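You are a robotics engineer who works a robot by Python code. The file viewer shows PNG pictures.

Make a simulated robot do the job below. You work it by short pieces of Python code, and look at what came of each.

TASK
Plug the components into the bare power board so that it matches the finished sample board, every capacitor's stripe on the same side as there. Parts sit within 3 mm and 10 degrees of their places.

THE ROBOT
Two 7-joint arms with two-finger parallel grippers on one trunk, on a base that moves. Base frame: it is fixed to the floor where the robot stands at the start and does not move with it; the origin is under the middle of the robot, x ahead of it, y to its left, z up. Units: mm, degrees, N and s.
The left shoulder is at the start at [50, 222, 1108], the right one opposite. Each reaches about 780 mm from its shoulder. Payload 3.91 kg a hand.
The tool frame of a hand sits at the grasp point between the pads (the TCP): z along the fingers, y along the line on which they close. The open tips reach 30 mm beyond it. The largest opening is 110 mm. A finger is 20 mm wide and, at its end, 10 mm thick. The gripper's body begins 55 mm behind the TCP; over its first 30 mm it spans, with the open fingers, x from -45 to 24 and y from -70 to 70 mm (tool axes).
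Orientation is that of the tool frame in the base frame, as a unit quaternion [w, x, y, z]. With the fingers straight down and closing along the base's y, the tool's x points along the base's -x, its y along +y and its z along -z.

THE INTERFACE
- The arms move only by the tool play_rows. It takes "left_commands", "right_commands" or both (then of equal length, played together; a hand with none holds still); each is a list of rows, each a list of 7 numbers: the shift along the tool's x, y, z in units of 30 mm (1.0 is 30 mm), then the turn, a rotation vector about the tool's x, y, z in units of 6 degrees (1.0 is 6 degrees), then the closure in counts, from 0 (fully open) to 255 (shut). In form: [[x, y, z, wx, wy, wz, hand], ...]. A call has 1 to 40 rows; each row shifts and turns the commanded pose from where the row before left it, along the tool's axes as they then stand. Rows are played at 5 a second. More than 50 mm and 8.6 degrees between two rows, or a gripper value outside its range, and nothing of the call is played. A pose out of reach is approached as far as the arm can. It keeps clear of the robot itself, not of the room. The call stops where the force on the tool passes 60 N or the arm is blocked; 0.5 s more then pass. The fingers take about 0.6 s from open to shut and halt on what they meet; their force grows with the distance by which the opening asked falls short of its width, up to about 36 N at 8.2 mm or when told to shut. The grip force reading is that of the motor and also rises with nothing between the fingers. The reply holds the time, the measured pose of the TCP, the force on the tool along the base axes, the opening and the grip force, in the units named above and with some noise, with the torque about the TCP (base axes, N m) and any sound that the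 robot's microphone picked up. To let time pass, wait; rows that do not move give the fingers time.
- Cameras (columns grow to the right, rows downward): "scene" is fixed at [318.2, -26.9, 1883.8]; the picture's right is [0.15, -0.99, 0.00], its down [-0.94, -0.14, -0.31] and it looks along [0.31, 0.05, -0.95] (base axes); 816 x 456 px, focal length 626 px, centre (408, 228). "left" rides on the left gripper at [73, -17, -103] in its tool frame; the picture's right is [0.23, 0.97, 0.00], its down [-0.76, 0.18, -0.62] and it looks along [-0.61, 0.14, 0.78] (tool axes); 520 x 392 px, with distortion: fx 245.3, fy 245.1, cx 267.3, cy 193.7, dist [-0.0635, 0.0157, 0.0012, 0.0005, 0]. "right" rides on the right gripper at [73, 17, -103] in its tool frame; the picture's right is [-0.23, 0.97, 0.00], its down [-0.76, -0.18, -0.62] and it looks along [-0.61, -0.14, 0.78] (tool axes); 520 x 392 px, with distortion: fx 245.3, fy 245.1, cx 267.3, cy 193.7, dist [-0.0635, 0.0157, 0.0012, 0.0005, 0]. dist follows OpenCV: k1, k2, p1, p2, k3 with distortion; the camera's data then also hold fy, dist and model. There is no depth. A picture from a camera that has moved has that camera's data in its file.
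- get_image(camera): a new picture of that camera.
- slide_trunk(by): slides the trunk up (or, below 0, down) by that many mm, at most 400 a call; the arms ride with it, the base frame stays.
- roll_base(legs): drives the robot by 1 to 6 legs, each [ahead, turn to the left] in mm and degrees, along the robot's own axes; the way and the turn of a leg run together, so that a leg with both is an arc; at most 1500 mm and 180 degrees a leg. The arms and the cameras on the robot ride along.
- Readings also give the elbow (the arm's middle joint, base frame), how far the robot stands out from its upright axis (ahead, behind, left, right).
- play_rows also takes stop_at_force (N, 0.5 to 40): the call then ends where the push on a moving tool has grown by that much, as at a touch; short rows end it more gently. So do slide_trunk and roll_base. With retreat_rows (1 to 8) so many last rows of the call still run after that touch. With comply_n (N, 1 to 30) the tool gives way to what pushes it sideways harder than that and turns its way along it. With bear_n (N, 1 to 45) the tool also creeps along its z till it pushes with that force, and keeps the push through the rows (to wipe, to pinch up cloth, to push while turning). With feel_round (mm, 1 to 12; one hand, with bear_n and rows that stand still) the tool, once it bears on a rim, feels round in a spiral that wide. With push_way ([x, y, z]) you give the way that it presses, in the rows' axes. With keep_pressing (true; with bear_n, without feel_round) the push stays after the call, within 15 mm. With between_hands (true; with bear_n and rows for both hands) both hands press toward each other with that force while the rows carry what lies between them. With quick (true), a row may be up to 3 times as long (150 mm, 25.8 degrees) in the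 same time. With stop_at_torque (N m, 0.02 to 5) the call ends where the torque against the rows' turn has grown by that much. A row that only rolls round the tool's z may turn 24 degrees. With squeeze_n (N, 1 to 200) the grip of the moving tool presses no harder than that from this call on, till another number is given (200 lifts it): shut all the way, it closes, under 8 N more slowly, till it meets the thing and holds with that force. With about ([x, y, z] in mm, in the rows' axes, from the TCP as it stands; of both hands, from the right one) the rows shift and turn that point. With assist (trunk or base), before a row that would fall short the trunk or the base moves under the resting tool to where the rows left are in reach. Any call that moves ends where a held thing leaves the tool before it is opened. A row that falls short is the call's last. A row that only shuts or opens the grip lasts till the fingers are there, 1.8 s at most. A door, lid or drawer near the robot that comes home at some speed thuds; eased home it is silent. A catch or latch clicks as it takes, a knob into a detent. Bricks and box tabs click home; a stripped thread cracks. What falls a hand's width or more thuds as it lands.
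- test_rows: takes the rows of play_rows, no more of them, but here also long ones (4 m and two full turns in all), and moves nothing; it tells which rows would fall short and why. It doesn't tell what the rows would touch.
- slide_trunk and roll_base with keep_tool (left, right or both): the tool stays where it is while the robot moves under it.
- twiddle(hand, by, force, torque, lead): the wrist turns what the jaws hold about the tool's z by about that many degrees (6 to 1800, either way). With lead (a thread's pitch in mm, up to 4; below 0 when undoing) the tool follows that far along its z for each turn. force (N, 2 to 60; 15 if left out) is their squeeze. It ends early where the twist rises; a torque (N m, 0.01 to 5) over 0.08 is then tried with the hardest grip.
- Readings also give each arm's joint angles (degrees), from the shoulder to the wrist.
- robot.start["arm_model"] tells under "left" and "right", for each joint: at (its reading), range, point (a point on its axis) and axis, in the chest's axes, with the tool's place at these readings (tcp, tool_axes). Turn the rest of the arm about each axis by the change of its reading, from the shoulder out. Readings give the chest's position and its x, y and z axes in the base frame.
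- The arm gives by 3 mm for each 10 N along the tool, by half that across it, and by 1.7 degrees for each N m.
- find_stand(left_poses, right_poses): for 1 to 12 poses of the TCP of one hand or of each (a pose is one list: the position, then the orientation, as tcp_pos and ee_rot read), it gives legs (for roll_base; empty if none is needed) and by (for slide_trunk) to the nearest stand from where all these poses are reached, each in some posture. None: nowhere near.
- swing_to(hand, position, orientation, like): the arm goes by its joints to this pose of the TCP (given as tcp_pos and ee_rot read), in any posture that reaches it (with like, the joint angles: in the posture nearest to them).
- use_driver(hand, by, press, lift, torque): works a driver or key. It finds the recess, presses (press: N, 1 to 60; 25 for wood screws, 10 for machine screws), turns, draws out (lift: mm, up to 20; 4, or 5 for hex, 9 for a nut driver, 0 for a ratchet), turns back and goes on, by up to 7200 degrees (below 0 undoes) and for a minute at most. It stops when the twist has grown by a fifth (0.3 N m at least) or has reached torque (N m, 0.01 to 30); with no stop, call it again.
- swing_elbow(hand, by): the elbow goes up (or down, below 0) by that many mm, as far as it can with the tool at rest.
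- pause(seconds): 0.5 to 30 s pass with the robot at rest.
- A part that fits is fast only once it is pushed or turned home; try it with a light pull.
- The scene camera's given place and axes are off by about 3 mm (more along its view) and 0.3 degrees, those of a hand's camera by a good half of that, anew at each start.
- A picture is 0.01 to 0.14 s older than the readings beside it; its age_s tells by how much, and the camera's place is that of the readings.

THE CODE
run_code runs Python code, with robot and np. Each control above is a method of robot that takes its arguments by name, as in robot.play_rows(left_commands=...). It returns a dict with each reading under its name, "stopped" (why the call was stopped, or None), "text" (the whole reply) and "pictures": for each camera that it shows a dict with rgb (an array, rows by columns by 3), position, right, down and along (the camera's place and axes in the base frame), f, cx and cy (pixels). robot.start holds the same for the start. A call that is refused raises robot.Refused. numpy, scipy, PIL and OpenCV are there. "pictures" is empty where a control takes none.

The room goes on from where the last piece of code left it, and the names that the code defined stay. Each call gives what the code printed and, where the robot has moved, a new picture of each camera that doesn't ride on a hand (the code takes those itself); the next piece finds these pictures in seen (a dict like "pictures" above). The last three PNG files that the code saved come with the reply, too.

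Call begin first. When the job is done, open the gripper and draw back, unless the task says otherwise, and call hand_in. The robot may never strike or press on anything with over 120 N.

Request:
begin()

```text
The code runs in /workdir/runs/start0.
t: 0.0
left_tcp_pos: [347.5, 252.2, 1023.6]
left_ee_rot: [0.0, -0.002, 1.0, -0.001]
left_wrist_force: [0.7, 0.3, 0.0]
left_ft_torque: [0.02, 0.01, -0.01]
left_width: 109.7
left_grip_force: 0.0
left_joint angles: [-26.8, 126.5, 37.3, 122.3, 120.1, -77.3, 48.8]
left_elbow: [148.6, 454.6, 1265.5]
right_tcp_pos: [336.3, -57.7, 1047.3]
right_ee_rot: [0.0, 0.001, 1.0, 0.0]
right_wrist_force: [-0.9, -0.3, 0.4]
right_ft_torque: [-0.02, 0.0, 0.02]
right_width: 109.8
right_grip_force: 0.0
right_joint angles: [98.5, 25.9, -72.9, 113.6, -74.2, 105.6, -88.9]
right_elbow: [322.1, -333.6, 1156.9]
trunk travel left (down, up): [-350.0, 132.0]
robot x, y, heading: [0.3, 0.2, -0.1]
stands out: [396.0, 293.0, 528.0, 398.0]
chest position: [0.5, -0.1, 1107.6]
chest axes: [[1.0, 0.0, 0.0], [0.0, 1.0, 0.0], [0.0, 0.0, 1.0]]
at 0 s; pictures: scene
```

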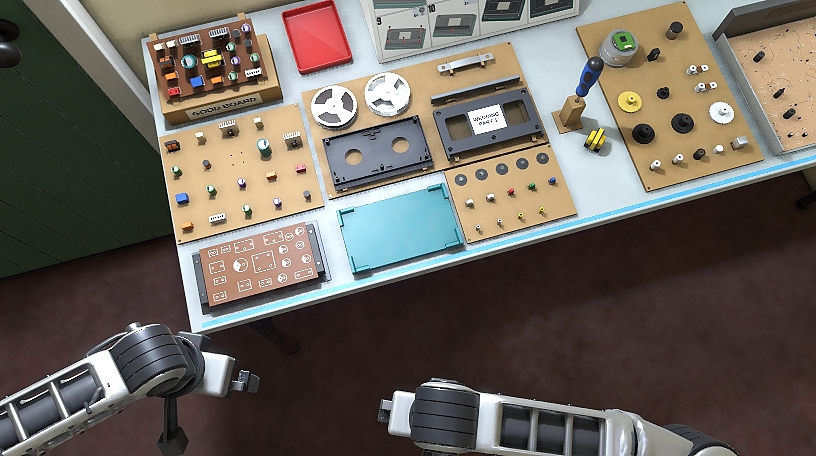

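```python
from PIL import Image
import cv2
print(robot.start.keys())
p=robot.start['pictures']['scene']
print({k:v for k,v in p.items() if k!='rgb'})
im=Image.fromarray(p['rgb'])
im.crop((120,0,360,330)).resize((960,1320),Image.LANCZOS).save('a.png')
print(robot.start['arm_model'])
print(robot.start['text'])
for c in ['left','right']:
    r=robot.get_image(camera=c)
    print(r.keys())
    q=r['pictures'][c]
    print({k:v for k,v in q.items() if k!='rgb'})
    Image.fromarray(q['rgb']).save(c+'.png')
```

```text
dict_keys(['stopped', 'text', 't', 'left_tcp_pos', 'left_ee_rot', 'left_wrist_force', 'left_ft_torque', 'left_width', 'left_grip_force', 'left_joint angles', 'left_elbow', 'right_tcp_pos', 'right_ee_rot', 'right_wrist_force', 'right_ft_torque', 'right_width', 'right_grip_force', 'right_joint angles', 'right_elbow', 'trunk travel left (down, up)', 'robot x, y, heading', 'stands out', 'chest position', 'chest axes', 'pictures', 'arm_model'])
{'position': array([ 318.2,  -26.9, 1883.8]), 'right': array([ 0.1468, -0.9892,  0.    ]), 'down': array([-0.939 , -0.1394, -0.3143]), 'along': array([ 0.3109,  0.0461, -0.9493]), 'f': 626.4, 'cx': 408.0, 'cy': 228.0, 'age_s': 0.04}
{'left': {'at': [-26.77, 126.46, 37.25, 122.28, 120.06, -77.32, 48.85], 'range': [[-66.0, 170.0], [-23.0, 147.0], [-147.0, 147.0], [2.0, 144.0], [-164.0, 164.0], [-115.0, 115.0], [-172.0, 172.0]], 'point': [[50.0, 157.8, 0.0], [50.0, 222.2, 0.0], [73.9, 294.0, 47.4], [148.3, 454.4, 159.4], [222.0, 396.5, 149.0], [348.0, 252.9, 106.1], [348.0, 252.9, 51.1]], 'axis': [[0.0, -1.0, 0.0], [0.8928, 0.0, -0.4505], [-0.2677, -0.8042, -0.5306], [0.252, 0.4731, -0.8442], [-0.6433, 0.7336, 0.2191], [-0.7519, -0.6592, -0.0005], [-0.0008, 0.0001, 1.0]], 'slides': [False, False, False, False, False, False, False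], 'tcp': [348.1, 252.9, -83.9], 'tool_axes': [[-1.0, -0.0015, -0.0008], [-0.0015, 1.0, -0.0001], [0.0008, -0.0001, -1.0]]}, 'right': {'at': [98.46, 25.9, -72.87, 113.59, -74.17, 105.64, -88.91], 'range': [[-66.0, 170.0], [-23.0, 147.0], [-147.0, 147.0], [2.0, 144.0], [-164.0, 164.0], [-115.0, 115.0], [-172.0, 172.0]], 'point': [[50.0, -157.8, 0.0], [50.0, -222.2, 0.0], [129.4, -261.2, 11.8], [322.2, -335.0, 46.5], [339.8, -247.5, 76.6], [336.4, -58.9, 129.5], [336.4, -58.9, 74.5]], 'axis': [[0.0, -1.0, 0.0], [0.1472, 0.0, -0.9891], [0.8898, -0.4368, 0.1324], [-0.2679, -0.265, 0.9263], [-0.0174, 0.9626, 0.2703], [-0.9998, -0.0181, 0.0002], [-0.0002, 0.0007, -1.0]], 'slides': [False, False, False, False, False, False, False], 'tcp': [336.4, -58.8, -60.5], 'tool_axes': [[-1.0, 0.001, 0.0002], [0.001, 1.0, 0.0007], [-0.0002, 0.0007, -1.0]]}}
t: 0.0
left_tcp_pos: [347.5, 252.2, 1023.6]
left_ee_rot: [0.0, -0.002, 1.0, -0.001]
left_wrist_force: [0.7, 0.3, 0.0]
left_ft_torque: [0.02, 0.01, -0.01]
left_width: 109.7
left_grip_force: 0.0
left_joint angles: [-26.8, 126.5, 37.3, 122.3, 120.1, -77.3, 48.8]
left_elbow: [148.6, 454.6, 1265.5]
right_tcp_pos: [336.3, -57.7, 1047.3]
right_ee_rot: [0.0, 0.001, 1.0, 0.0]
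right_wrist_force: [-0.9, -0.3, 0.4]
right_ft_torque: [-0.02, 0.0, 0.02]
right_width: 109.8
right_grip_force: 0.0
right_joint angles: [98.5, 25.9, -72.9, 113.6, -74.2, 105.6, -88.9]
right_elbow: [322.1, -333.6, 1156.9]
trunk travel left (down, up): [-350.0, 132.0]
robot x, y, heading: [0.3, 0.2, -0.1]
stands out: [396.0, 293.0, 528.0, 398.0]
chest position: [0.5, -0.1, 1107.6]
chest axes: [[1.0, 0.0, 0.0], [0.0, 1.0, 0.0], [0.0, 0.0, 1.0]]
dict_keys(['stopped', 'text', 'taken', 'pictures'])
{'position': array([ 276. ,  234.3, 1125.6]), 'right': array([-2.286e-01,  9.735e-01, -5.000e-04]), 'down': array([0.7616, 0.1792, 0.6228]), 'along': array([ 0.6064,  0.142 , -0.7824]), 'f': 245.3, 'cx': 267.3, 'cy': 193.7, 'fy': 245.1, 'dist': array([-0.0635,  0.0157,  0.0012,  0.0005,  0.    ]), 'model': 'radial', 'age_s': 0.043}
dict_keys(['stopped', 'text', 'taken', 'pictures'])
{'position': array([ 263.7,  -40.2, 1151.6]), 'right': array([2.296e-01, 9.732e-01, 3.000e-04]), 'down': array([ 0.7619, -0.18  ,  0.6221]), 'along': array([ 0.6055, -0.1427, -0.783 ]), 'f': 245.3, 'cx': 267.3, 'cy': 193.7, 'fy': 245.1, 'dist': array([-0.0635,  0.0157,  0.0012,  0.0005,  0.    ]), 'model': 'radial', 'age_s': 0.024}
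at 0 s; pictures: a.png, left.png, right.png
```

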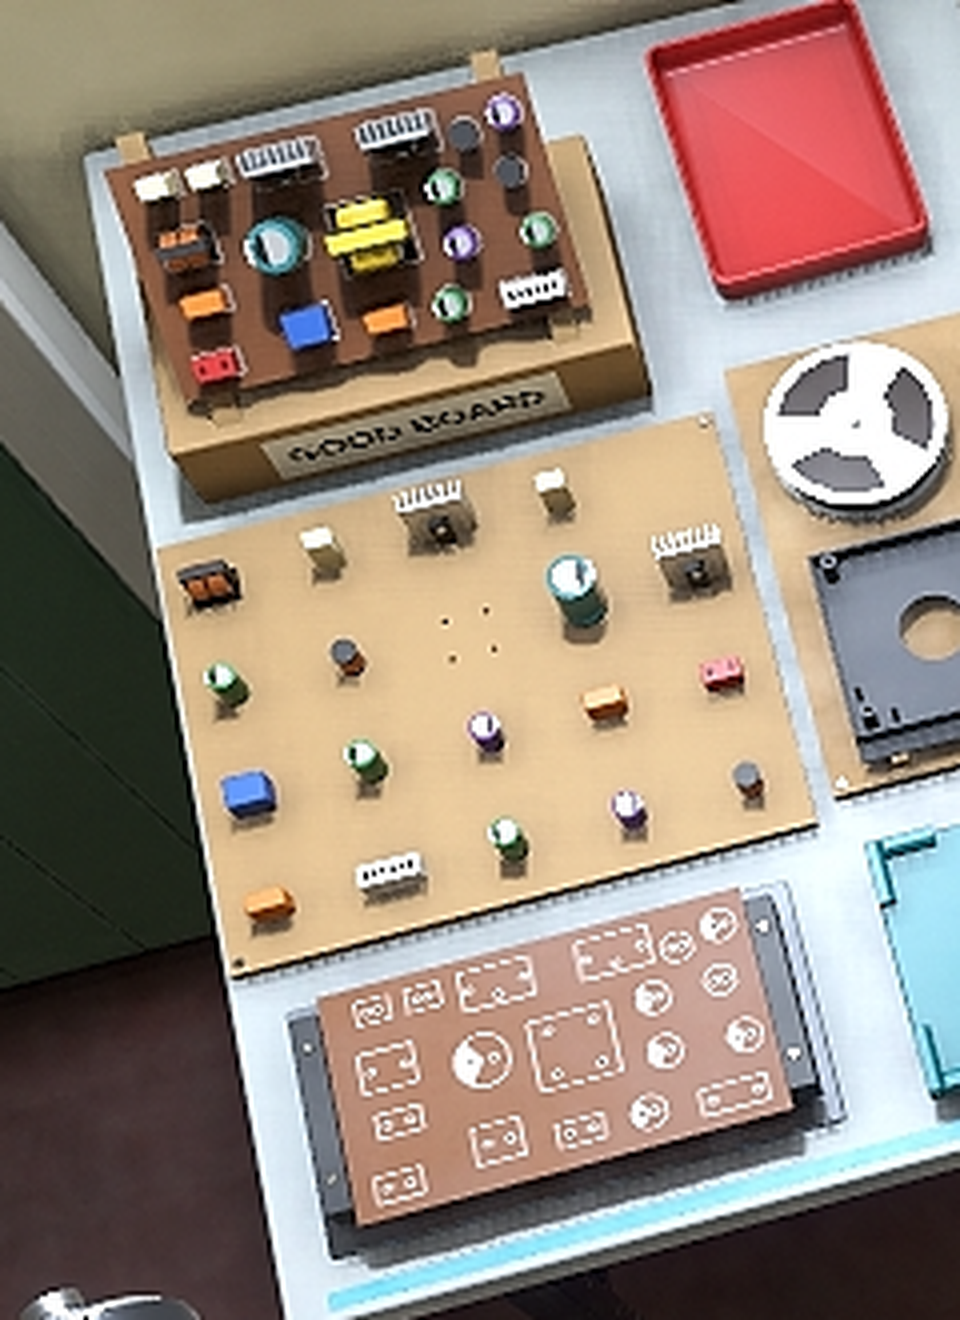

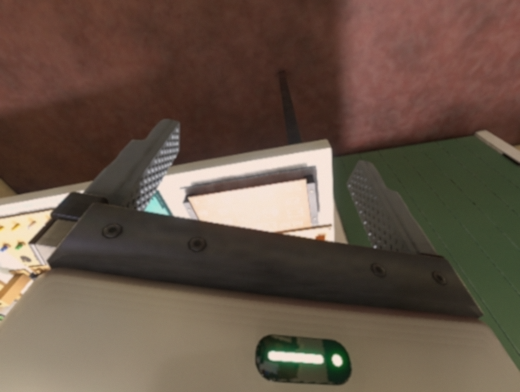

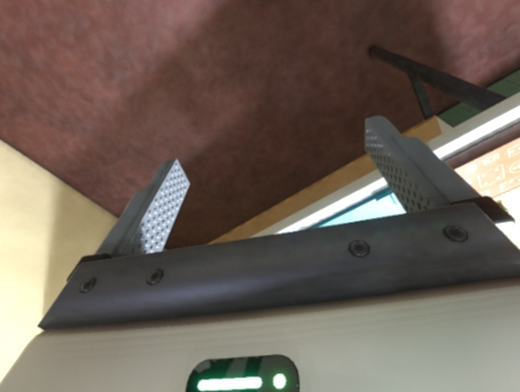

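```python
import time, os, pickle
from scipy.spatial.transform import Rotation as Rot
np.set_printoptions(precision=2,suppress=True,linewidth=150)
def q2R(q): return Rot.from_quat([q[1],q[2],q[3],q[0]]).as_matrix()
def R2q(R):
    q=Rot.from_matrix(R).as_quat(); return [float(q[3]),float(q[0]),float(q[1]),float(q[2])]
def Kof(p): return np.array([[p['f'],0,p['cx']],[0,p.get('fy',p['f']),p['cy']],[0,0,1.]])
def Rof(p):
    M=np.array([p['right'],p['down'],p['along']],float)
    u,s,vt=np.linalg.svd(M); return u@vt
def ray(p,uv):
    uv=np.array(uv,float).reshape(-1,1,2)
    n=cv2.undistortPointsIter(uv,Kof(p),np.array(p.get('dist',np.zeros(5)),float),None,None,(3,50,1e-9)).reshape(-1,2)
    d=np.c_[n,np.ones(len(n))]@Rof(p)
    return d/np.linalg.norm(d,axis=1,keepdims=True)
def onz(p,uv,z):
    d=ray(p,uv); t=(z-p['position'][2])/d[:,2]
    return (p['position']+d*t[:,None]).squeeze()
def proj(p,X):
    X=np.array(X,float).reshape(-1,3)
    c=(X-p['position'])@Rof(p).T
    x=c[:,0]/c[:,2]; y=c[:,1]/c[:,2]
    k1,k2,p1,p2,k3=p.get('dist',np.zeros(5))
    r2=x*x+y*y; f=1+k1*r2+k2*r2**2+k3*r2**3
    xd=x*f+2*p1*x*y+p2*(r2+2*x*x); yd=y*f+p1*(r2+2*y*y)+2*p2*x*y
    return np.c_[xd*p['f']+p['cx'],yd*p.get('fy',p['f'])+p['cy']].squeeze()
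def tri(obs):
    A=np.zeros((3,3));b=np.zeros(3)
    for p,uv in obs:
        d=ray(p,uv)[0]; M=np.eye(3)-np.outer(d,d); A+=M; b+=M@p['position']
    X=np.linalg.solve(A,b)
    return X,[np.round(proj(p,X)-uv,1) for p,uv in obs]
S0=robot.start['pictures']['scene']
L0=robot.get_image(camera='left')['pictures']['left']
R0=robot.get_image(camera='right')['pictures']['right']
print(tri([(S0,(192,333)),(L0,(330,141))]))
Image.fromarray(S0['rgb']).crop((530,60,660,190)).resize((910,910),Image.LANCZOS).save('a.png')
print(os.listdir('.'))
```

```text
(array([435.32, 384.26, 743.88]), [array([1.5, 0.2]), array([1.5, 0.4])])
['now.json', '.link', '.new', 'a.png', '.mark', '.shown', 'printed.txt', 'left.png', 'pics', 'right.png']
at 0 s; pictures: a.png
```

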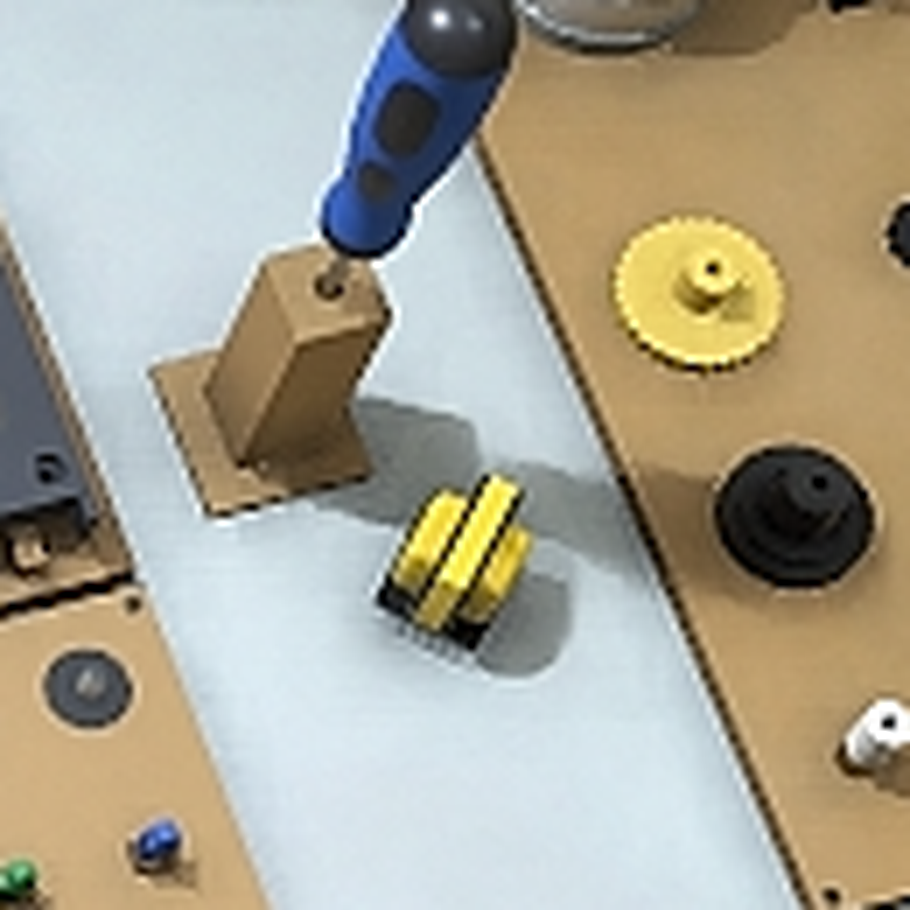

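```python
def sc(u,v): return (120+u/4-0.375,v/4-0.375)
print('table',onz(S0,[(192,333),(816,168),(141,39)],745))
print('board',onz(S0,[sc(318,997),sc(738,888),sc(790,1108),sc(358,1225)],775))
print('card',onz(S0,[sc(157,548),sc(712,410),sc(817,825),sc(232,977)],752))
print('sample',onz(S0,[sc(107,172),sc(522,73),sc(590,305),sc(186,405)],820))
print('trafo',onz(S0,[(595,141)],765),'driver',onz(S0,[(568,120)],748))
ST={}
def upd(r):
    for k,v in r.items():
        if k not in('pictures','text'): ST[k]=v
    return r
upd(robot.start)
GRIP={'left':0,'right':0}
def pose(h): return np.array(ST[h+'_tcp_pos'],float),q2R(ST[h+'_ee_rot'])
def Rdown(yaw,tilt=0,roll=0):
    # fingers down; yaw about base z (0: camera on -x side); tilt about tool y; roll about tool x
    R=Rot.from_euler('z',yaw,degrees=True).as_matrix()@np.diag([-1.,1,-1])
    return R@Rot.from_euler('y',tilt,degrees=True).as_matrix()@Rot.from_euler('x',roll,degrees=True).as_matrix()
def mkrows(p0,R0,p1,R1,g,step=30,astep=7,n=None):
    dp=np.array(p1,float)-p0; rv=Rot.from_matrix(R0.T@R1).as_rotvec()
    if n is None: n=max(1,int(np.ceil(max(np.linalg.norm(dp)/step,np.degrees(np.linalg.norm(rv))/astep))))
    rows=[];R=R0.copy()
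    for i in range(n):
        rows.append([float(x) for x in list(R.T@dp/n/30)+list(np.degrees(rv)/n/6)]+[g])
        R=R@Rot.from_rotvec(rv/n).as_matrix()
    return rows
def yawof(R): return np.degrees(np.arctan2(-R[1,0],-R[0,0]))
def brief(h):
    p,R=pose(h)
    print(h,'t',ST['t'],'p',p,'yaw %.1f'%yawof(R),'z-axis',np.round(R[:,2],3).tolist(),'F',ST[h+'_wrist_force'],'T',ST[h+'_ft_torque'],'w',ST[h+'_width'],'gf',ST[h+'_grip_force'],'stop',ST['stopped'])
r=robot.find_stand(left_poses=[list(map(float,list(P)+R2q(Rdown(y)))) for P,y in [((500,380,810),24),((600,150,810),24),((830,460,790),24),((900,230,790),24),((500,380,810),114),((600,150,810),114),((830,460,790),114),((900,230,790),114)]])
print(r['text'])
```

```text
table [[ 435.12  386.62  745.  ]
 [ 933.29 -751.43  745.  ]
 [1026.75  652.52  745.  ]]
board [[584.66 402.06 775.  ]
 [665.23 221.05 775.  ]
 [564.98 176.71 775.  ]
 [483.73 357.7  775.  ]]
card [[806.13 549.16 752.  ]
 [923.25 290.38 752.  ]
 [709.48 194.93 752.  ]
 [593.81 453.56 752.  ]]
sample [[ 973.49  594.88  820.  ]
 [1060.56  404.45  820.  ]
 [ 934.72  341.63  820.  ]
 [ 852.52  521.32  820.  ]]
trafo [ 917.53 -310.8   765.  ] driver [ 965.72 -258.48  748.  ]
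legs: [[375.0, 0.0], [0.0, -15.0]]
by: -300.0
at 0 s; pictures: scene
```

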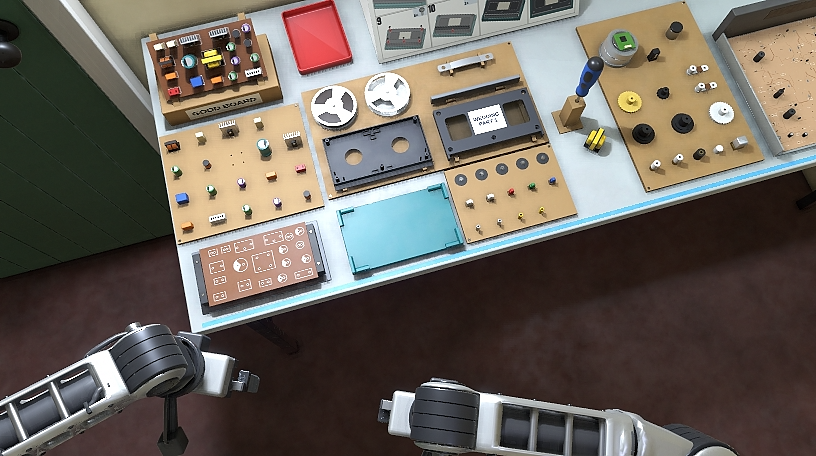

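```python
def play(h,rows,**kw):
    r=None
    for i in range(0,len(rows),40):
        r=upd(robot.play_rows(**{h+'_commands':rows[i:i+40]},**kw))
        if r['stopped']: print('STOPPED',r['stopped']); break
    GRIP[h]=rows[-1][6]
    return r
def move(h,p,R=None,g=None,step=30,astep=7,n=None,hold=0,**kw):
    p0,R0=pose(h)
    if R is None: R=R0
    if p is None: p=p0
    if g is None: g=GRIP[h]
    rows=mkrows(p0,R0,p,R,g,step,astep,n)+[[0]*6+[g]]*hold
    return play(h,rows,**kw)
PICS={}
def snap(h,name=None,scale=2,save=True):
    p=robot.get_image(camera=h)['pictures'][h]
    if h!='scene': p['tcp']=pose(h); p['w']=ST[h+'_width']
    if name:
        PICS[name]=p
        if save:
            im=Image.fromarray(p['rgb']); im.resize((im.width*scale,im.height*scale),Image.BICUBIC).save(name+'.png')
    return p
p,R=pose('right')
r=move('right',p+[30,0,0],Rdown(0,35)); brief('right'); print(r['text'])
snap('right','b1')
```

```text
right t 1.7 p [ 366.3  -59.1 1047.7] yaw -0.1 z-axis [-0.576, 0.001, -0.817] F [-0.2, 0.5, -1.0] T [0.0, 0.01, 0.02] w 109.8 gf 0.1 stop None
t: 1.7
left_tcp_pos: [347.6, 252.1, 1023.7]
left_ee_rot: [0.0, -0.002, 1.0, -0.001]
left_wrist_force: [0.2, 0.2, 0.3]
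left_ft_torque: [-0.01, 0.01, 0.02]
left_width: 109.7
left_grip_force: 0.1
left_joint angles: [-26.7, 126.5, 37.3, 122.2, 120.2, -77.5, 48.8]
left_elbow: [148.6, 454.6, 1265.5]
right_tcp_pos: [366.3, -59.1, 1047.7]
right_ee_rot: [-0.302, 0.001, 0.953, 0.0]
right_wrist_force: [-0.2, 0.5, -1.0]
right_ft_torque: [0.0, 0.01, 0.02]
right_width: 109.8
right_grip_force: 0.1
right_joint angles: [104.8, 19.9, -93.1, 82.6, -43.7, 108.5, -110.7]
right_elbow: [330.1, -304.8, 1176.5]
right joints allow a turn about the tool's z of: [320.0, -60.0]
trunk travel left (down, up): [-350.0, 132.0]
robot x, y, heading: [0.3, 0.2, -0.1]
stands out: [532.0, 293.0, 528.0, 366.0]
chest position: [0.4, 0.1, 1106.7]
chest axes: [[1.0, 0.0, 0.0], [0.0, 1.0, 0.0], [0.0, 0.0, 1.0]]
at 2 s; pictures: scene, b1.png
```

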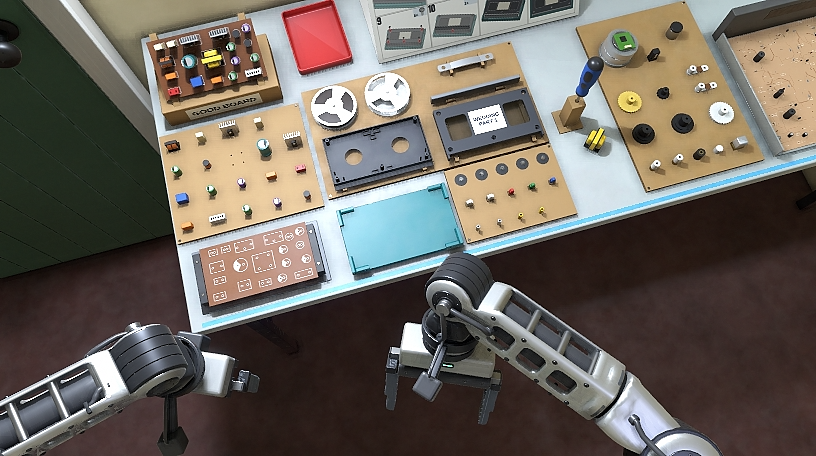

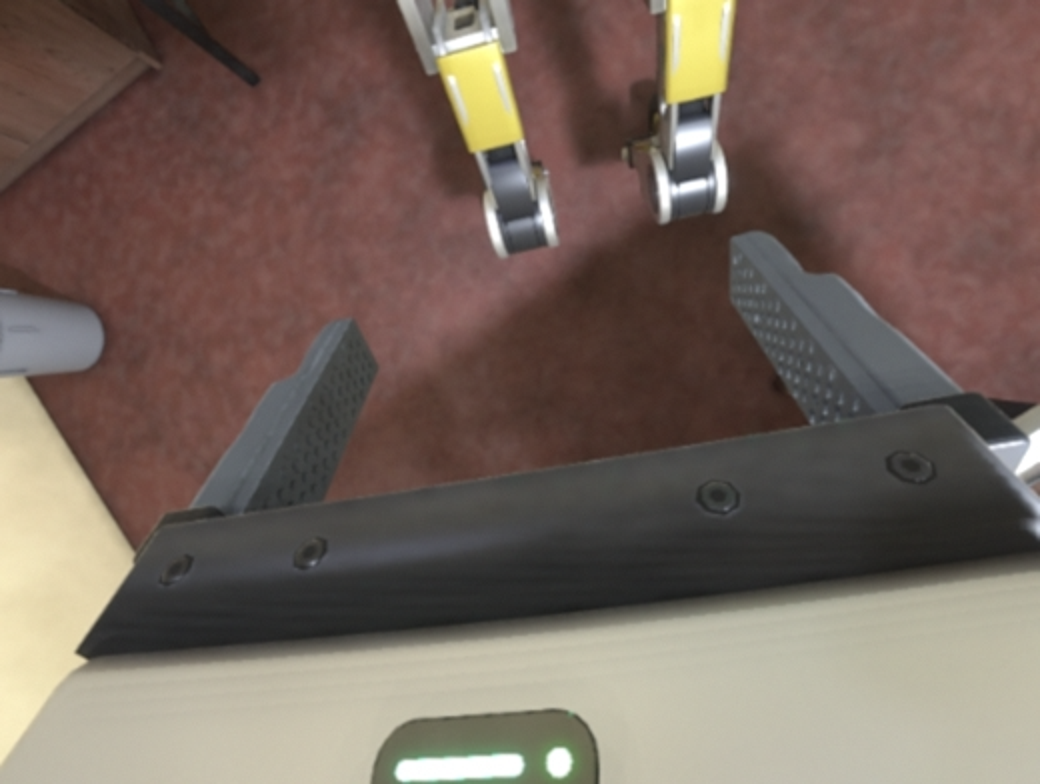

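```python
print(onz(PICS['b1'],[(262,125),(345,108)],50))
p,R=pose('right')
r=move('right',p+[0,0,-30],Rdown(0,65)); brief('right')
snap('right','b2')
r=move('right',p+[0,-100,-30],Rdown(0,65)); brief('right')
snap('right','b3')
```

```text
[[ 104.04 -167.05   50.  ]
 [ 108.42  208.67   50.  ]]
right t 3.4 p [ 368.   -58.4 1017.2] yaw 0.6 z-axis [-0.903, -0.0, -0.43] F [0.1, 0.2, -0.1] T [0.01, 0.0, -0.04] w 109.8 gf 0.1 stop None
right t 4.2 p [ 366.3 -102.8 1018.8] yaw 0.5 z-axis [-0.905, -0.002, -0.425] F [-0.9, 0.6, -0.2] T [-0.01, -0.02, 0.0] w 109.8 gf 0.0 stop None
at 4 s; pictures: scene, b2.png, b3.png
```

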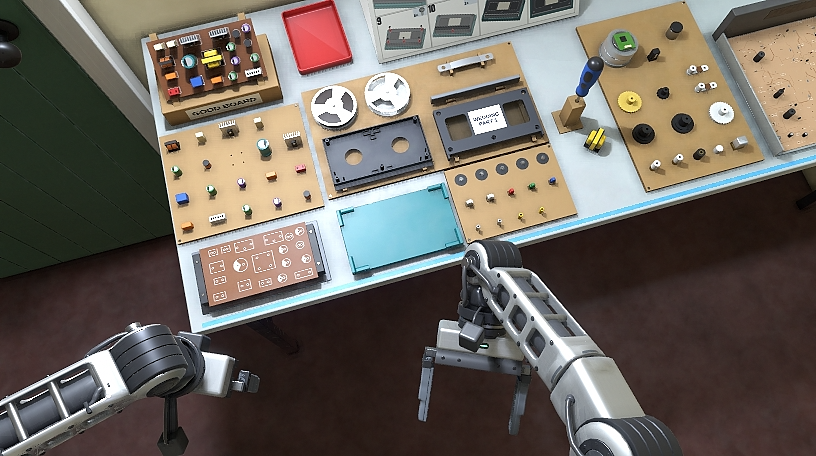

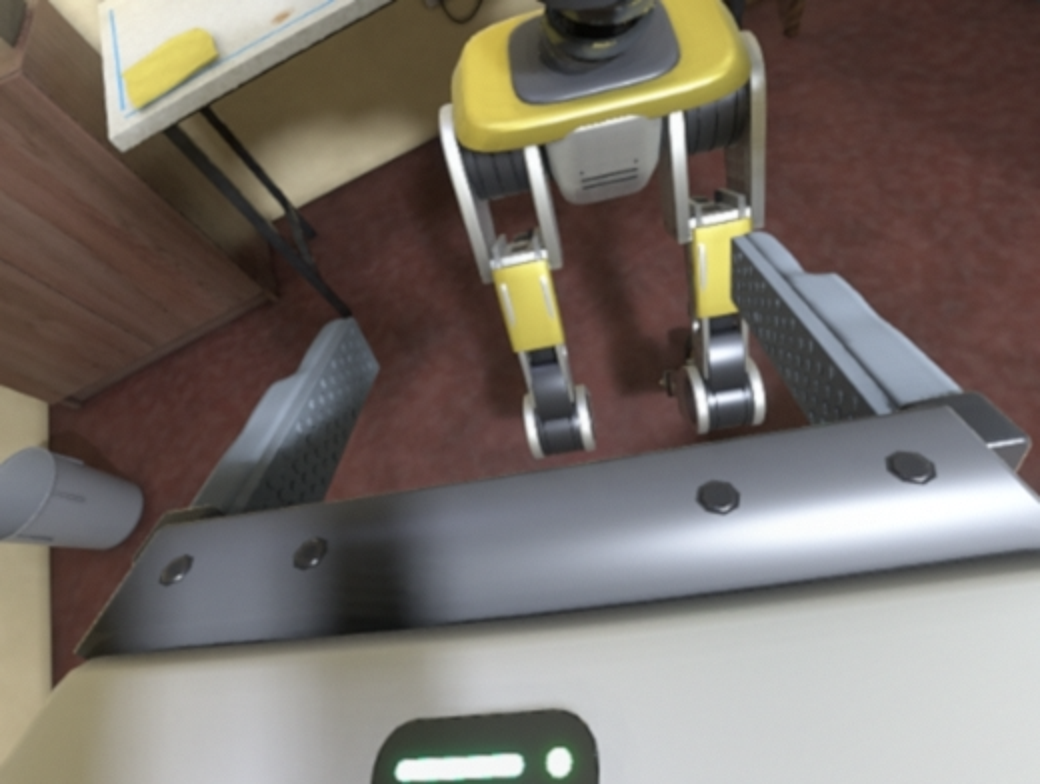

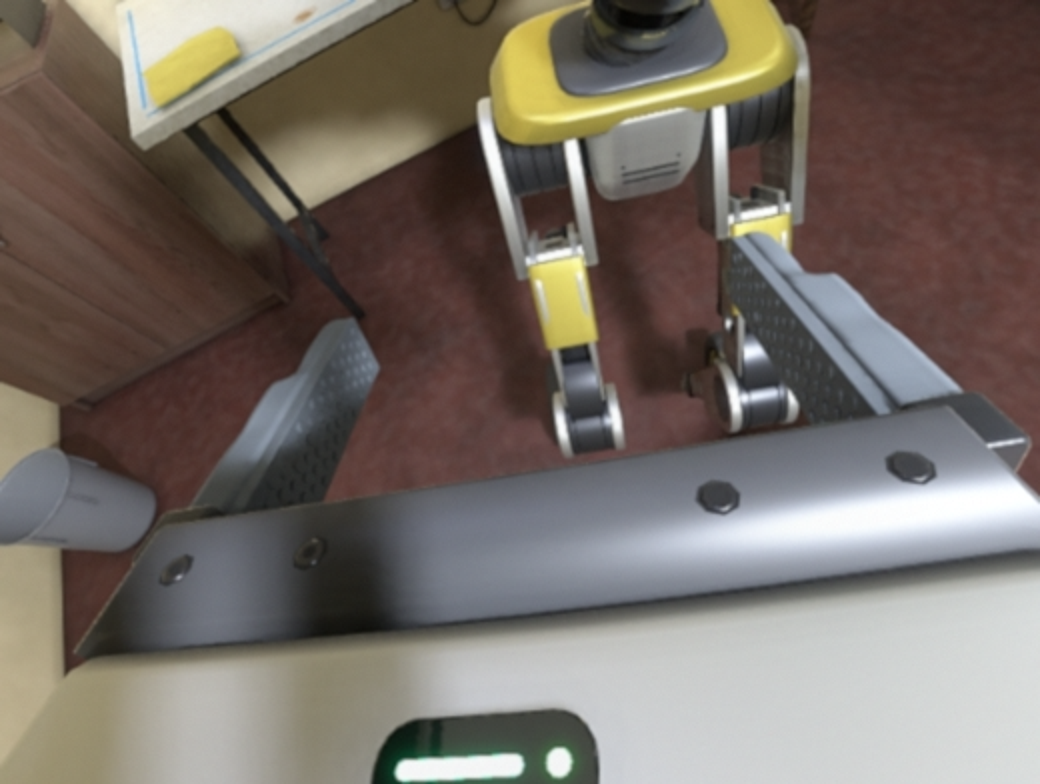

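```python
r=move('right',[340,-200,1040],Rdown(0)); brief('right')
r=upd(robot.roll_base(legs=[[250,0],[0,24],[90,0]])); print(r['text'])
snap('left','l1');snap('right','r1')
```

```text
right t 6.7 p [ 336.4 -197.  1037.8] yaw 0.1 z-axis [0.002, 0.0, -1.0] F [-0.1, -0.3, 0.3] T [0.0, 0.05, 0.01] w 109.8 gf 0.0 stop None
t: 10.7
left_tcp_pos: [549.0, 409.3, 1022.8]
left_ee_rot: [0.0, -0.209, 0.978, 0.0]
left_wrist_force: [0.8, -0.3, -0.5]
left_ft_torque: [0.03, -0.01, -0.01]
left_width: 109.7
left_grip_force: 0.0
left_joint angles: [-26.7, 126.5, 37.2, 122.4, 120.1, -77.3, 48.9]
left_elbow: [284.6, 512.1, 1268.9]
right_tcp_pos: [721.8, -6.5, 1038.8]
right_ee_rot: [-0.002, -0.209, 0.978, -0.001]
right_wrist_force: [-0.2, -0.1, -0.3]
right_ft_torque: [0.05, 0.01, 0.01]
right_width: 109.8
right_grip_force: 0.0
right_joint angles: [140.9, 50.5, -122.8, 123.3, -59.4, 82.4, -118.7]
right_elbow: [685.1, -290.4, 1258.2]
trunk travel left (down, up): [-350.0, 133.0]
robot x, y, heading: [332.0, 33.7, 23.8]
stands out: [396.0, 293.0, 528.0, 510.0]
chest position: [333.1, 35.2, 1107.6]
chest axes: [[0.9137, 0.4065, -0.0003], [-0.4065, 0.9137, 0.0], [0.0003, 0.0002, 1.0]]
at 11 s; pictures: scene, l1.png, r1.png
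```

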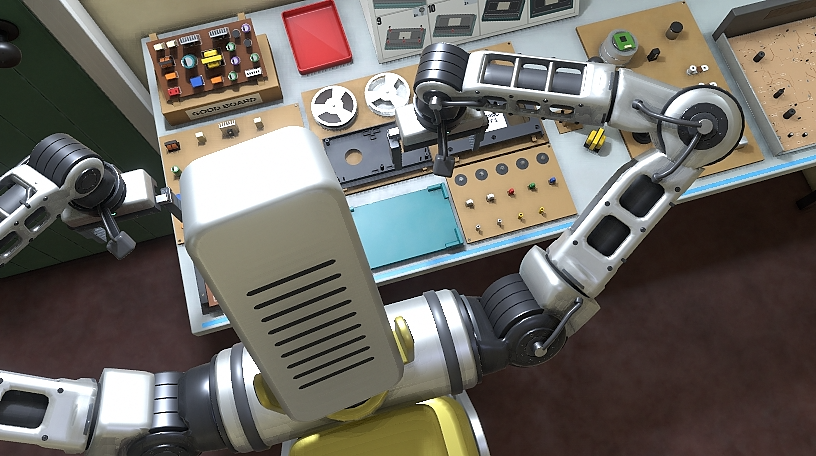

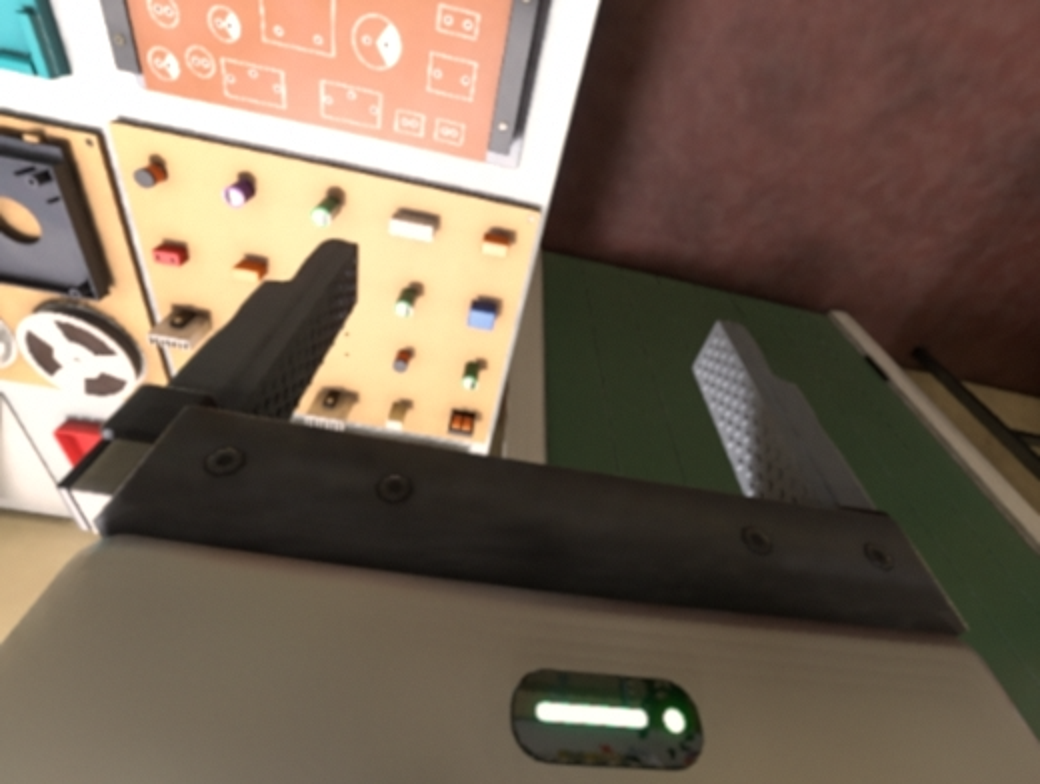

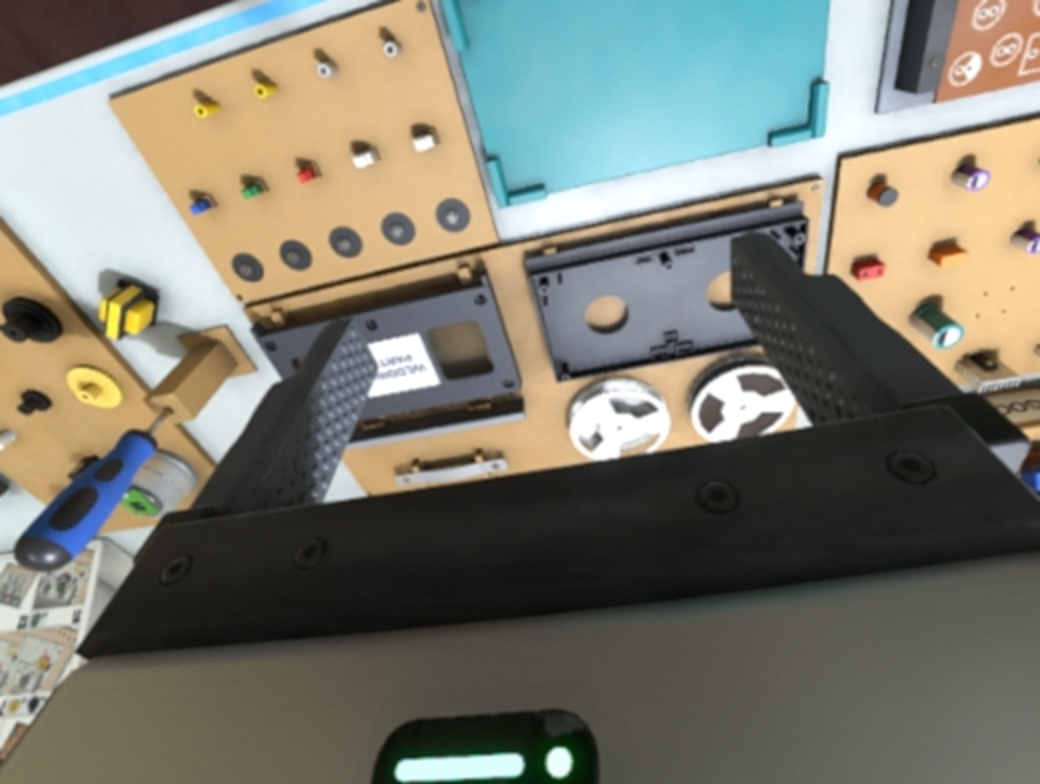

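```python
TH=24.0
def Rz(a): return Rot.from_euler('z',a,degrees=True).as_matrix()
def W(u,v=None,z=None):
    if v is None: u,v,z=u
    return Rz(TH)@np.array([u,v,z],float)
def Tt(P): return np.array(P,float)@Rz(TH)
def RT(yaw=0,tilt=0,roll=0): return Rdown(TH+yaw,tilt,roll)
def brief(h):
    p,R=pose(h)
    print(h,'t',ST['t'],'uvz',Tt(p),'yaw %.1f'%(yawof(R)-TH),'zax',np.round(Tt(R[:,2]),3).tolist(),'F',np.round(Tt(ST[h+'_wrist_force']),1).tolist(),'T',np.round(Tt(ST[h+'_ft_torque']),2).tolist(),'w',ST[h+'_width'],'gf',ST[h+'_grip_force'],'stop',ST['stopped'])
def joints(h): print(ST[h+'_joint angles'],'elbow',Tt(ST[h+'_elbow']),'chest',Tt(ST['chest position']))
brief('left');brief('right')
r=move('left',W(660,40,950),RT(0)); brief('left'); joints('left'); snap('left','s1')
r=move('left',W(650,40,880),RT(0),hold=2); brief('left'); joints('left'); snap('left','s2')
print(r['text'])
```

```text
left t 10.7 uvz [ 668.01  150.62 1022.8 ] yaw 0.1 zax [0.0, 0.0, -1.0] F [0.6, -0.6, -0.5] T [0.02, -0.02, -0.01] w 109.7 gf 0.0 stop None
right t 10.7 uvz [ 656.75 -299.52 1038.8 ] yaw 0.1 zax [-0.004, -0.001, -1.0] F [-0.2, -0.0, -0.3] T [0.05, -0.01, 0.01] w 109.8 gf 0.0 stop None
left t 12.2 uvz [660.49  38.81 950.9 ] yaw 0.1 zax [0.002, 0.002, -1.0] F [0.2, 0.7, 0.4] T [0.02, 0.01, -0.01] w 109.7 gf 0.0 stop None
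[-49.4, 143.3, 52.3, 125.8, 111.5, -64.4, 73.5] elbow [ 567.19  283.84 1261.5 ] chest [ 318.66 -103.24 1107.4 ]
left t 13.4 uvz [649.06  41.16 881.3 ] yaw -0.5 zax [0.0, 0.0, -1.0] F [0.5, 0.1, -0.8] T [-0.01, 0.0, 0.01] w 109.7 gf 0.0 stop None
[-57.5, 145.9, 46.0, 128.4, 98.3, -55.6, 80.8] elbow [ 591.58  272.   1230.9 ] chest [ 318.84 -103.32 1107.1 ]
t: 13.4
left_tcp_pos: [576.2, 301.6, 881.3]
left_ee_rot: [0.0, -0.204, 0.979, 0.0]
left_wrist_force: [0.4, 0.3, -0.8]
left_mean force: [-0.19, 0.35, -0.51]
left_ft_torque: [-0.01, 0.0, 0.01]
left_width: 109.7
left_grip_force: 0.0
left_joint angles: [-57.5, 145.9, 46.0, 128.4, 98.3, -55.6, 80.8]
left_elbow: [429.8, 489.1, 1230.9]
right_tcp_pos: [722.1, -6.4, 1039.0]
right_ee_rot: [-0.002, -0.209, 0.978, -0.001]
right_wrist_force: [-0.5, 0.9, -0.8]
right_mean force: [-0.09, 0.33, 0.25]
right_ft_torque: [0.0, 0.03, 0.01]
right_width: 109.8
right_grip_force: 0.1
right_joint angles: [141.0, 50.5, -122.7, 123.3, -59.3, 82.5, -118.7]
right_elbow: [683.5, -290.3, 1255.7]
left joints allow a turn about the tool's z of: [250.0, -90.0]
trunk travel left (down, up): [-350.0, 133.0]
robot x, y, heading: [332.4, 33.9, 23.8]
stands out: [384.0, 293.0, 448.0, 510.0]
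chest position: [333.3, 35.3, 1107.1]
chest axes: [[0.9137, 0.4065, 0.0], [-0.4065, 0.9137, 0.0], [0.0, 0.0, 1.0]]
at 13 s; pictures: scene, s1.png, s2.png
```

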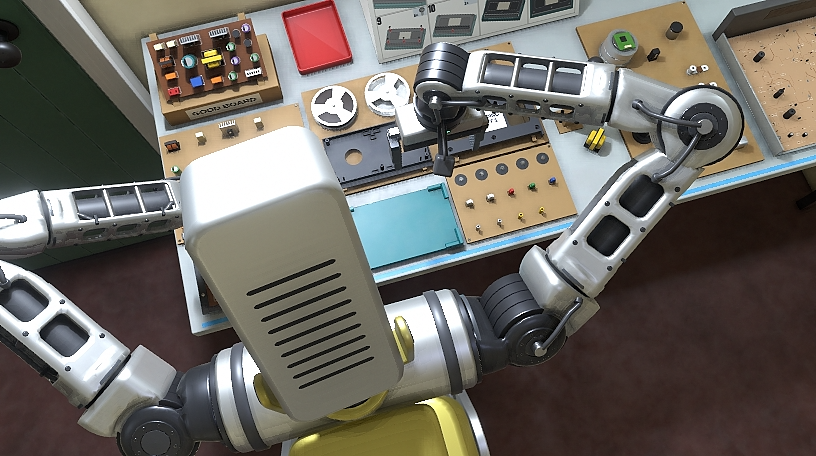

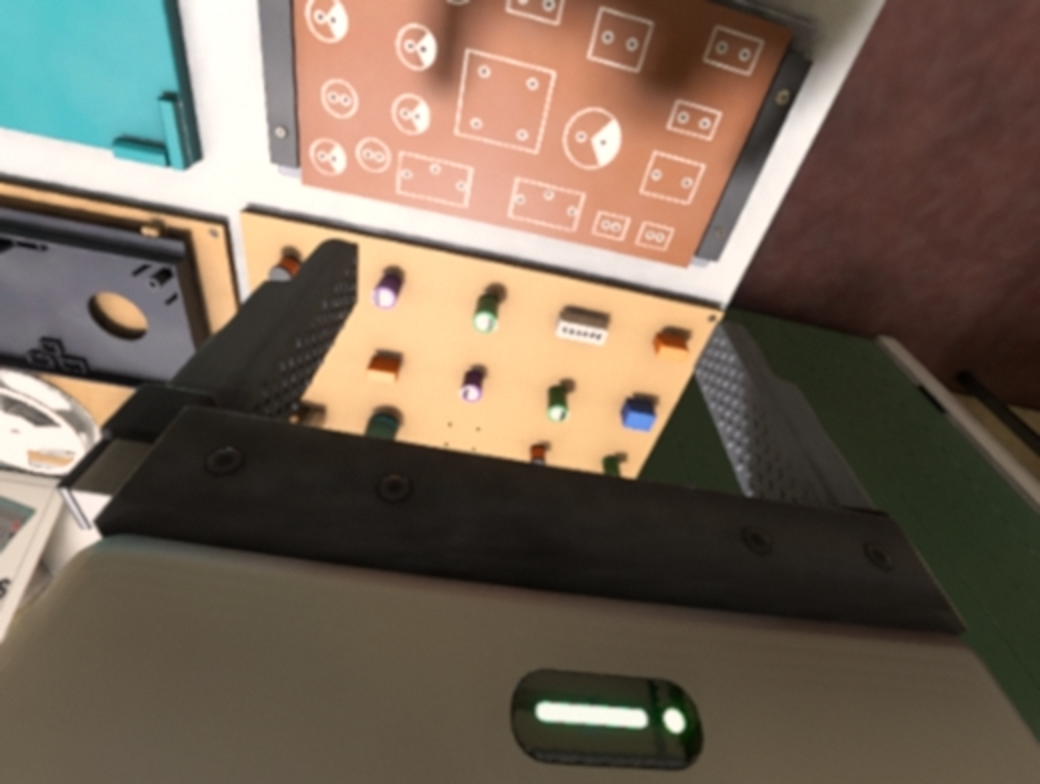

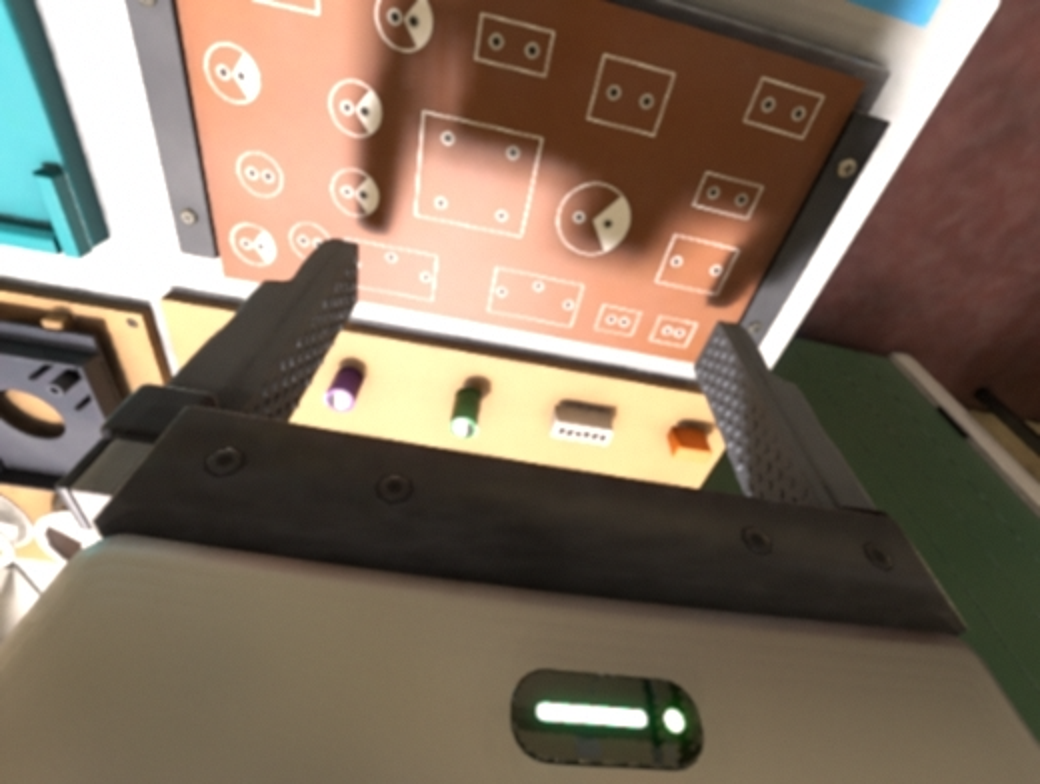

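```python
from scipy.optimize import least_squares
AM=robot.start['arm_model']
def fk(h,q):
    m=AM[h]; R=np.eye(3); t=np.zeros(3); pts=[]
    for i in range(7):
        a=np.array(m['axis'][i]);a=a/np.linalg.norm(a); c=np.array(m['point'][i])
        pts.append(R@c+t)
        Ri=Rot.from_rotvec(a*np.radians(q[i]-m['at'][i])).as_matrix()
        t=t+R@(c-Ri@c); R=R@Ri
    return R@np.array(m['tcp'])+t, R@np.array(m['tool_axes']).T, np.array(pts)
def chest(): return np.array(ST['chest position']),np.array(ST['chest axes']).T
for h in ['left','right']:
    p,R,pts=fk(h,ST[h+'_joint angles']); c,C=chest()
    print(C@p+c,pose(h)[0],np.degrees(Rot.from_matrix((C@R).T@pose(h)[1]).as_rotvec()))
def ik(h,p,R,q0,wc=0.02):
    rg=np.array(AM[h]['range']); mid=rg.mean(1); half=(rg[:,1]-rg[:,0])/2
    def f(q):
        a,B,_=fk(h,q)
        return np.r_[a-p,np.degrees(Rot.from_matrix(R.T@B).as_rotvec())*3,wc*20*((q-mid)/half)**3]
    s=least_squares(f,np.clip(q0,rg[:,0]+1,rg[:,1]-1),bounds=(rg[:,0],rg[:,1]),max_nfev=60)
    return s.x,np.linalg.norm(s.fun[:6]),np.min(np.minimum(s.x-rg[:,0],rg[:,1]-s.x))
rng=np.random.default_rng(0)
for zc in [1107,1000]:
  for (u,v) in [(640,40),(600,130),(850,40)]:
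    p=np.array([u-319,v+103,815-zc]); out=[]
    for k in range(8):
        rg=np.array(AM['left']['range']); q,e,m=ik('left',p,Rdown(0),rng.uniform(rg[:,0],rg[:,1]))
        if e<1 and not any(np.abs(q-o).max()<10 for o in out):
            out.append(q); print(zc,u,v,np.round(q),'margin %.0f'%m,'elbow',fk('left',q)[2][3])
```

```text
[574.46 300.24 881.58] [576.2 301.6 881.3] [ 0.05  0.01 -0.04]
[ 721.41   -8.36 1039.  ] [ 722.1   -6.4 1039. ] [-0.03  0.02  0.04]
1107 640 40 [  99.   40. -123.  126.   79.  -64.   87.] margin 18 elbow [288.73 398.96  27.41]
1107 640 40 [  60.   46.  -80.  126. -114.   93. -102.] margin 18 elbow [ 244.13  421.19 -108.18]
1107 640 40 [  79.   46. -100.  126. -107.   80.  -97.] margin 18 elbow [267.05 421.28 -47.38]
1107 600 130 [  22.   59.  -40.  137.   60. -101.   60.] margin 7 elbow [ 124.38  471.37 -146.19]
1107 600 130 [  93.   66. -120.  137.   71.  -71.   74.] margin 7 elbow [187.17 487.09  -2.32]
1107 850 40 [  58.   20.  -54.   72.   54. -100.   39.] margin 15 elbow [ 298.23  309.17 -140.73]
1107 850 40 [  83.   26.  -98.   72.  -93.   77. -133.] margin 38 elbow [324.23 333.64 -36.95]
1107 850 40 [ 68.  25. -73.  72.  69. -91.  44.] margin 24 elbow [310.34 329.   -99.02]
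1000 640 40 [ -54.  142.   52.  130.  -76.   62. -101.] margin 5 elbow [254.95 392.79 133.73]
1000 640 40 [ 94.  47. -93. 130.  92. -88.  83.] margin 14 elbow [267.03 426.37  14.11]
1000 600 130 [ 67.  69. -64. 141.  89. -99.  70.] margin 3 elbow [166.25 494.12 -39.17]
1000 600 130 [ 94.  71. -93. 141.  91. -89.  70.] margin 3 elbow [165.11 497.31   7.12]
1000 850 40 [ 114.   19. -131.   76.  -57.   67. -139.] margin 16 elbow [315.74 306.73 105.95]
1000 850 40 [ 103.   26. -111.   76.  105.  -79.   46.] margin 36 elbow [320.83 334.22  55.59]
1000 850 40 [  84.   27.  -79.   76.  -97.   97. -133.] margin 18 elbow [322.67 340.54 -25.19]
at 13 s; pictures: none, as the robot has not moved
```

```python
r=move('left',W(700,100,1020),RT(0)); brief('left'); joints('left')
def L(a): return [float(x) for x in a]
try:
    r=upd(robot.swing_to(hand='left',position=L(W(720,100,1020)),orientation=R2q(RT(0)),like=[100,42,-100,115,95,-90,70]))
    brief('left'); joints('left')
except robot.Refused as e: print(e)
```

```text
left t 15.1 uvz [ 699.97  100.7  1018.6 ] yaw 0.0 zax [0.002, -0.002, -1.0] F [0.3, 0.5, -0.1] T [-0.03, 0.0, 0.01] w 109.7 gf 0.1 stop None
[-41.9, 133.4, 51.7, 116.1, 118.5, -77.5, 55.5] elbow [ 524.86  325.24 1257.4 ] chest [ 318.97 -103.27 1107.6 ]
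left t 20.4 uvz [ 720.4   100.36 1019.5 ] yaw -0.2 zax [-0.002, 0.002, -1.0] F [0.3, 0.3, 0.6] T [0.02, -0.01, -0.01] w 109.7 gf 0.1 stop None
[105.1, 51.1, -88.8, 110.8, 103.6, -98.8, 60.7] elbow [ 570.    339.84 1163.4 ] chest [ 318.58 -102.43 1109.4 ]
at 20 s; pictures: scene
```

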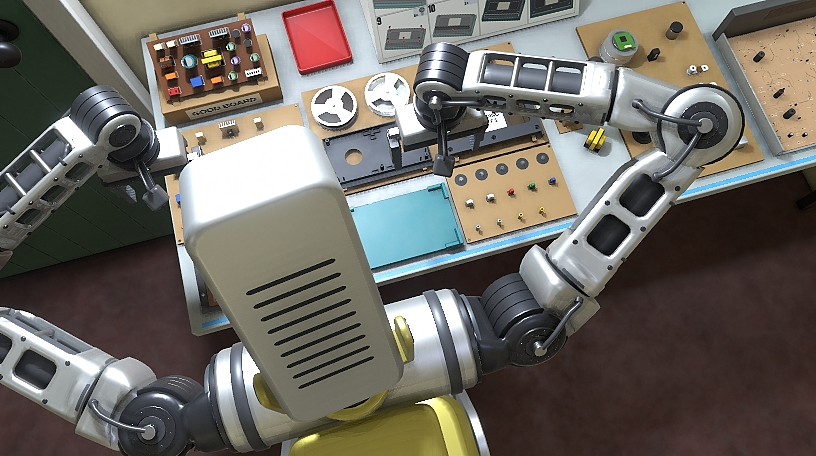

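```python
for a,b in [((484,72),(448,138)),((522,135),(501,216)),((687,183),(716,270))]:
    X,e=tri([(PICS['s1'],np.array(a)/2-.25),(PICS['s2'],np.array(b)/2-.25)]); print(Tt(X),e)
def look(name,uvz,yaw=0,tilt=0,roll=0,h='left',save=True):
    r=move(h,W(uvz),RT(yaw,tilt,roll),hold=3); brief(h)
    return snap(h,name,save=save)
look('c1',(625,40,880));joints('left')
look('c2',(640,40,860),0,20);joints('left')
look('c3',(650,30,880),-90);joints('left')
```

```text
[610.61   4.89 828.41] [array([0.9, 0.7]), array([-1.3, -0.9])]
[629.14  24.42 832.25] [array([0.8, 0.3]), array([-1. , -0.3])]
[631.37  99.16 831.44] [array([ 0.2, -0.1]), array([-0.2,  0.1])]
left t 22.4 uvz [627.16  39.2  880.  ] yaw 0.3 zax [-0.002, 0.0, -1.0] F [0.3, -0.3, 1.0] T [-0.01, 0.0, 0.02] w 109.7 gf 0.1 stop None
[92.8, 46.5, -101.1, 132.9, 85.3, -82.1, 86.9] elbow [ 585.27  320.78 1111.1 ] chest [ 320.24 -103.61 1105.1 ]
left t 23.7 uvz [639.05  39.6  858.9 ] yaw -0.2 zax [-0.34, -0.008, -0.94] F [0.3, 0.2, 0.0] T [-0.02, 0.03, -0.01] w 109.7 gf 0.2 stop None
[87.5, 42.5, -100.3, 114.8, 102.4, -85.8, 70.6] elbow [ 601.53  304.68 1090.1 ] chest [ 320.24 -103.61 1105.2 ]
left t 27.2 uvz [650.69  31.79 881.1 ] yaw -89.9 zax [0.002, 0.004, -1.0] F [-0.5, 0.3, -0.1] T [-0.01, -0.01, -0.02] w 109.7 gf 0.1 stop None
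[89.2, 44.0, -98.0, 127.3, 84.2, -83.7, -6.2] elbow [ 598.73  311.18 1105.6 ] chest [ 318.96 -101.83 1112.5 ]
at 27 s; pictures: scene, c1.png, c2.png, c3.png
```

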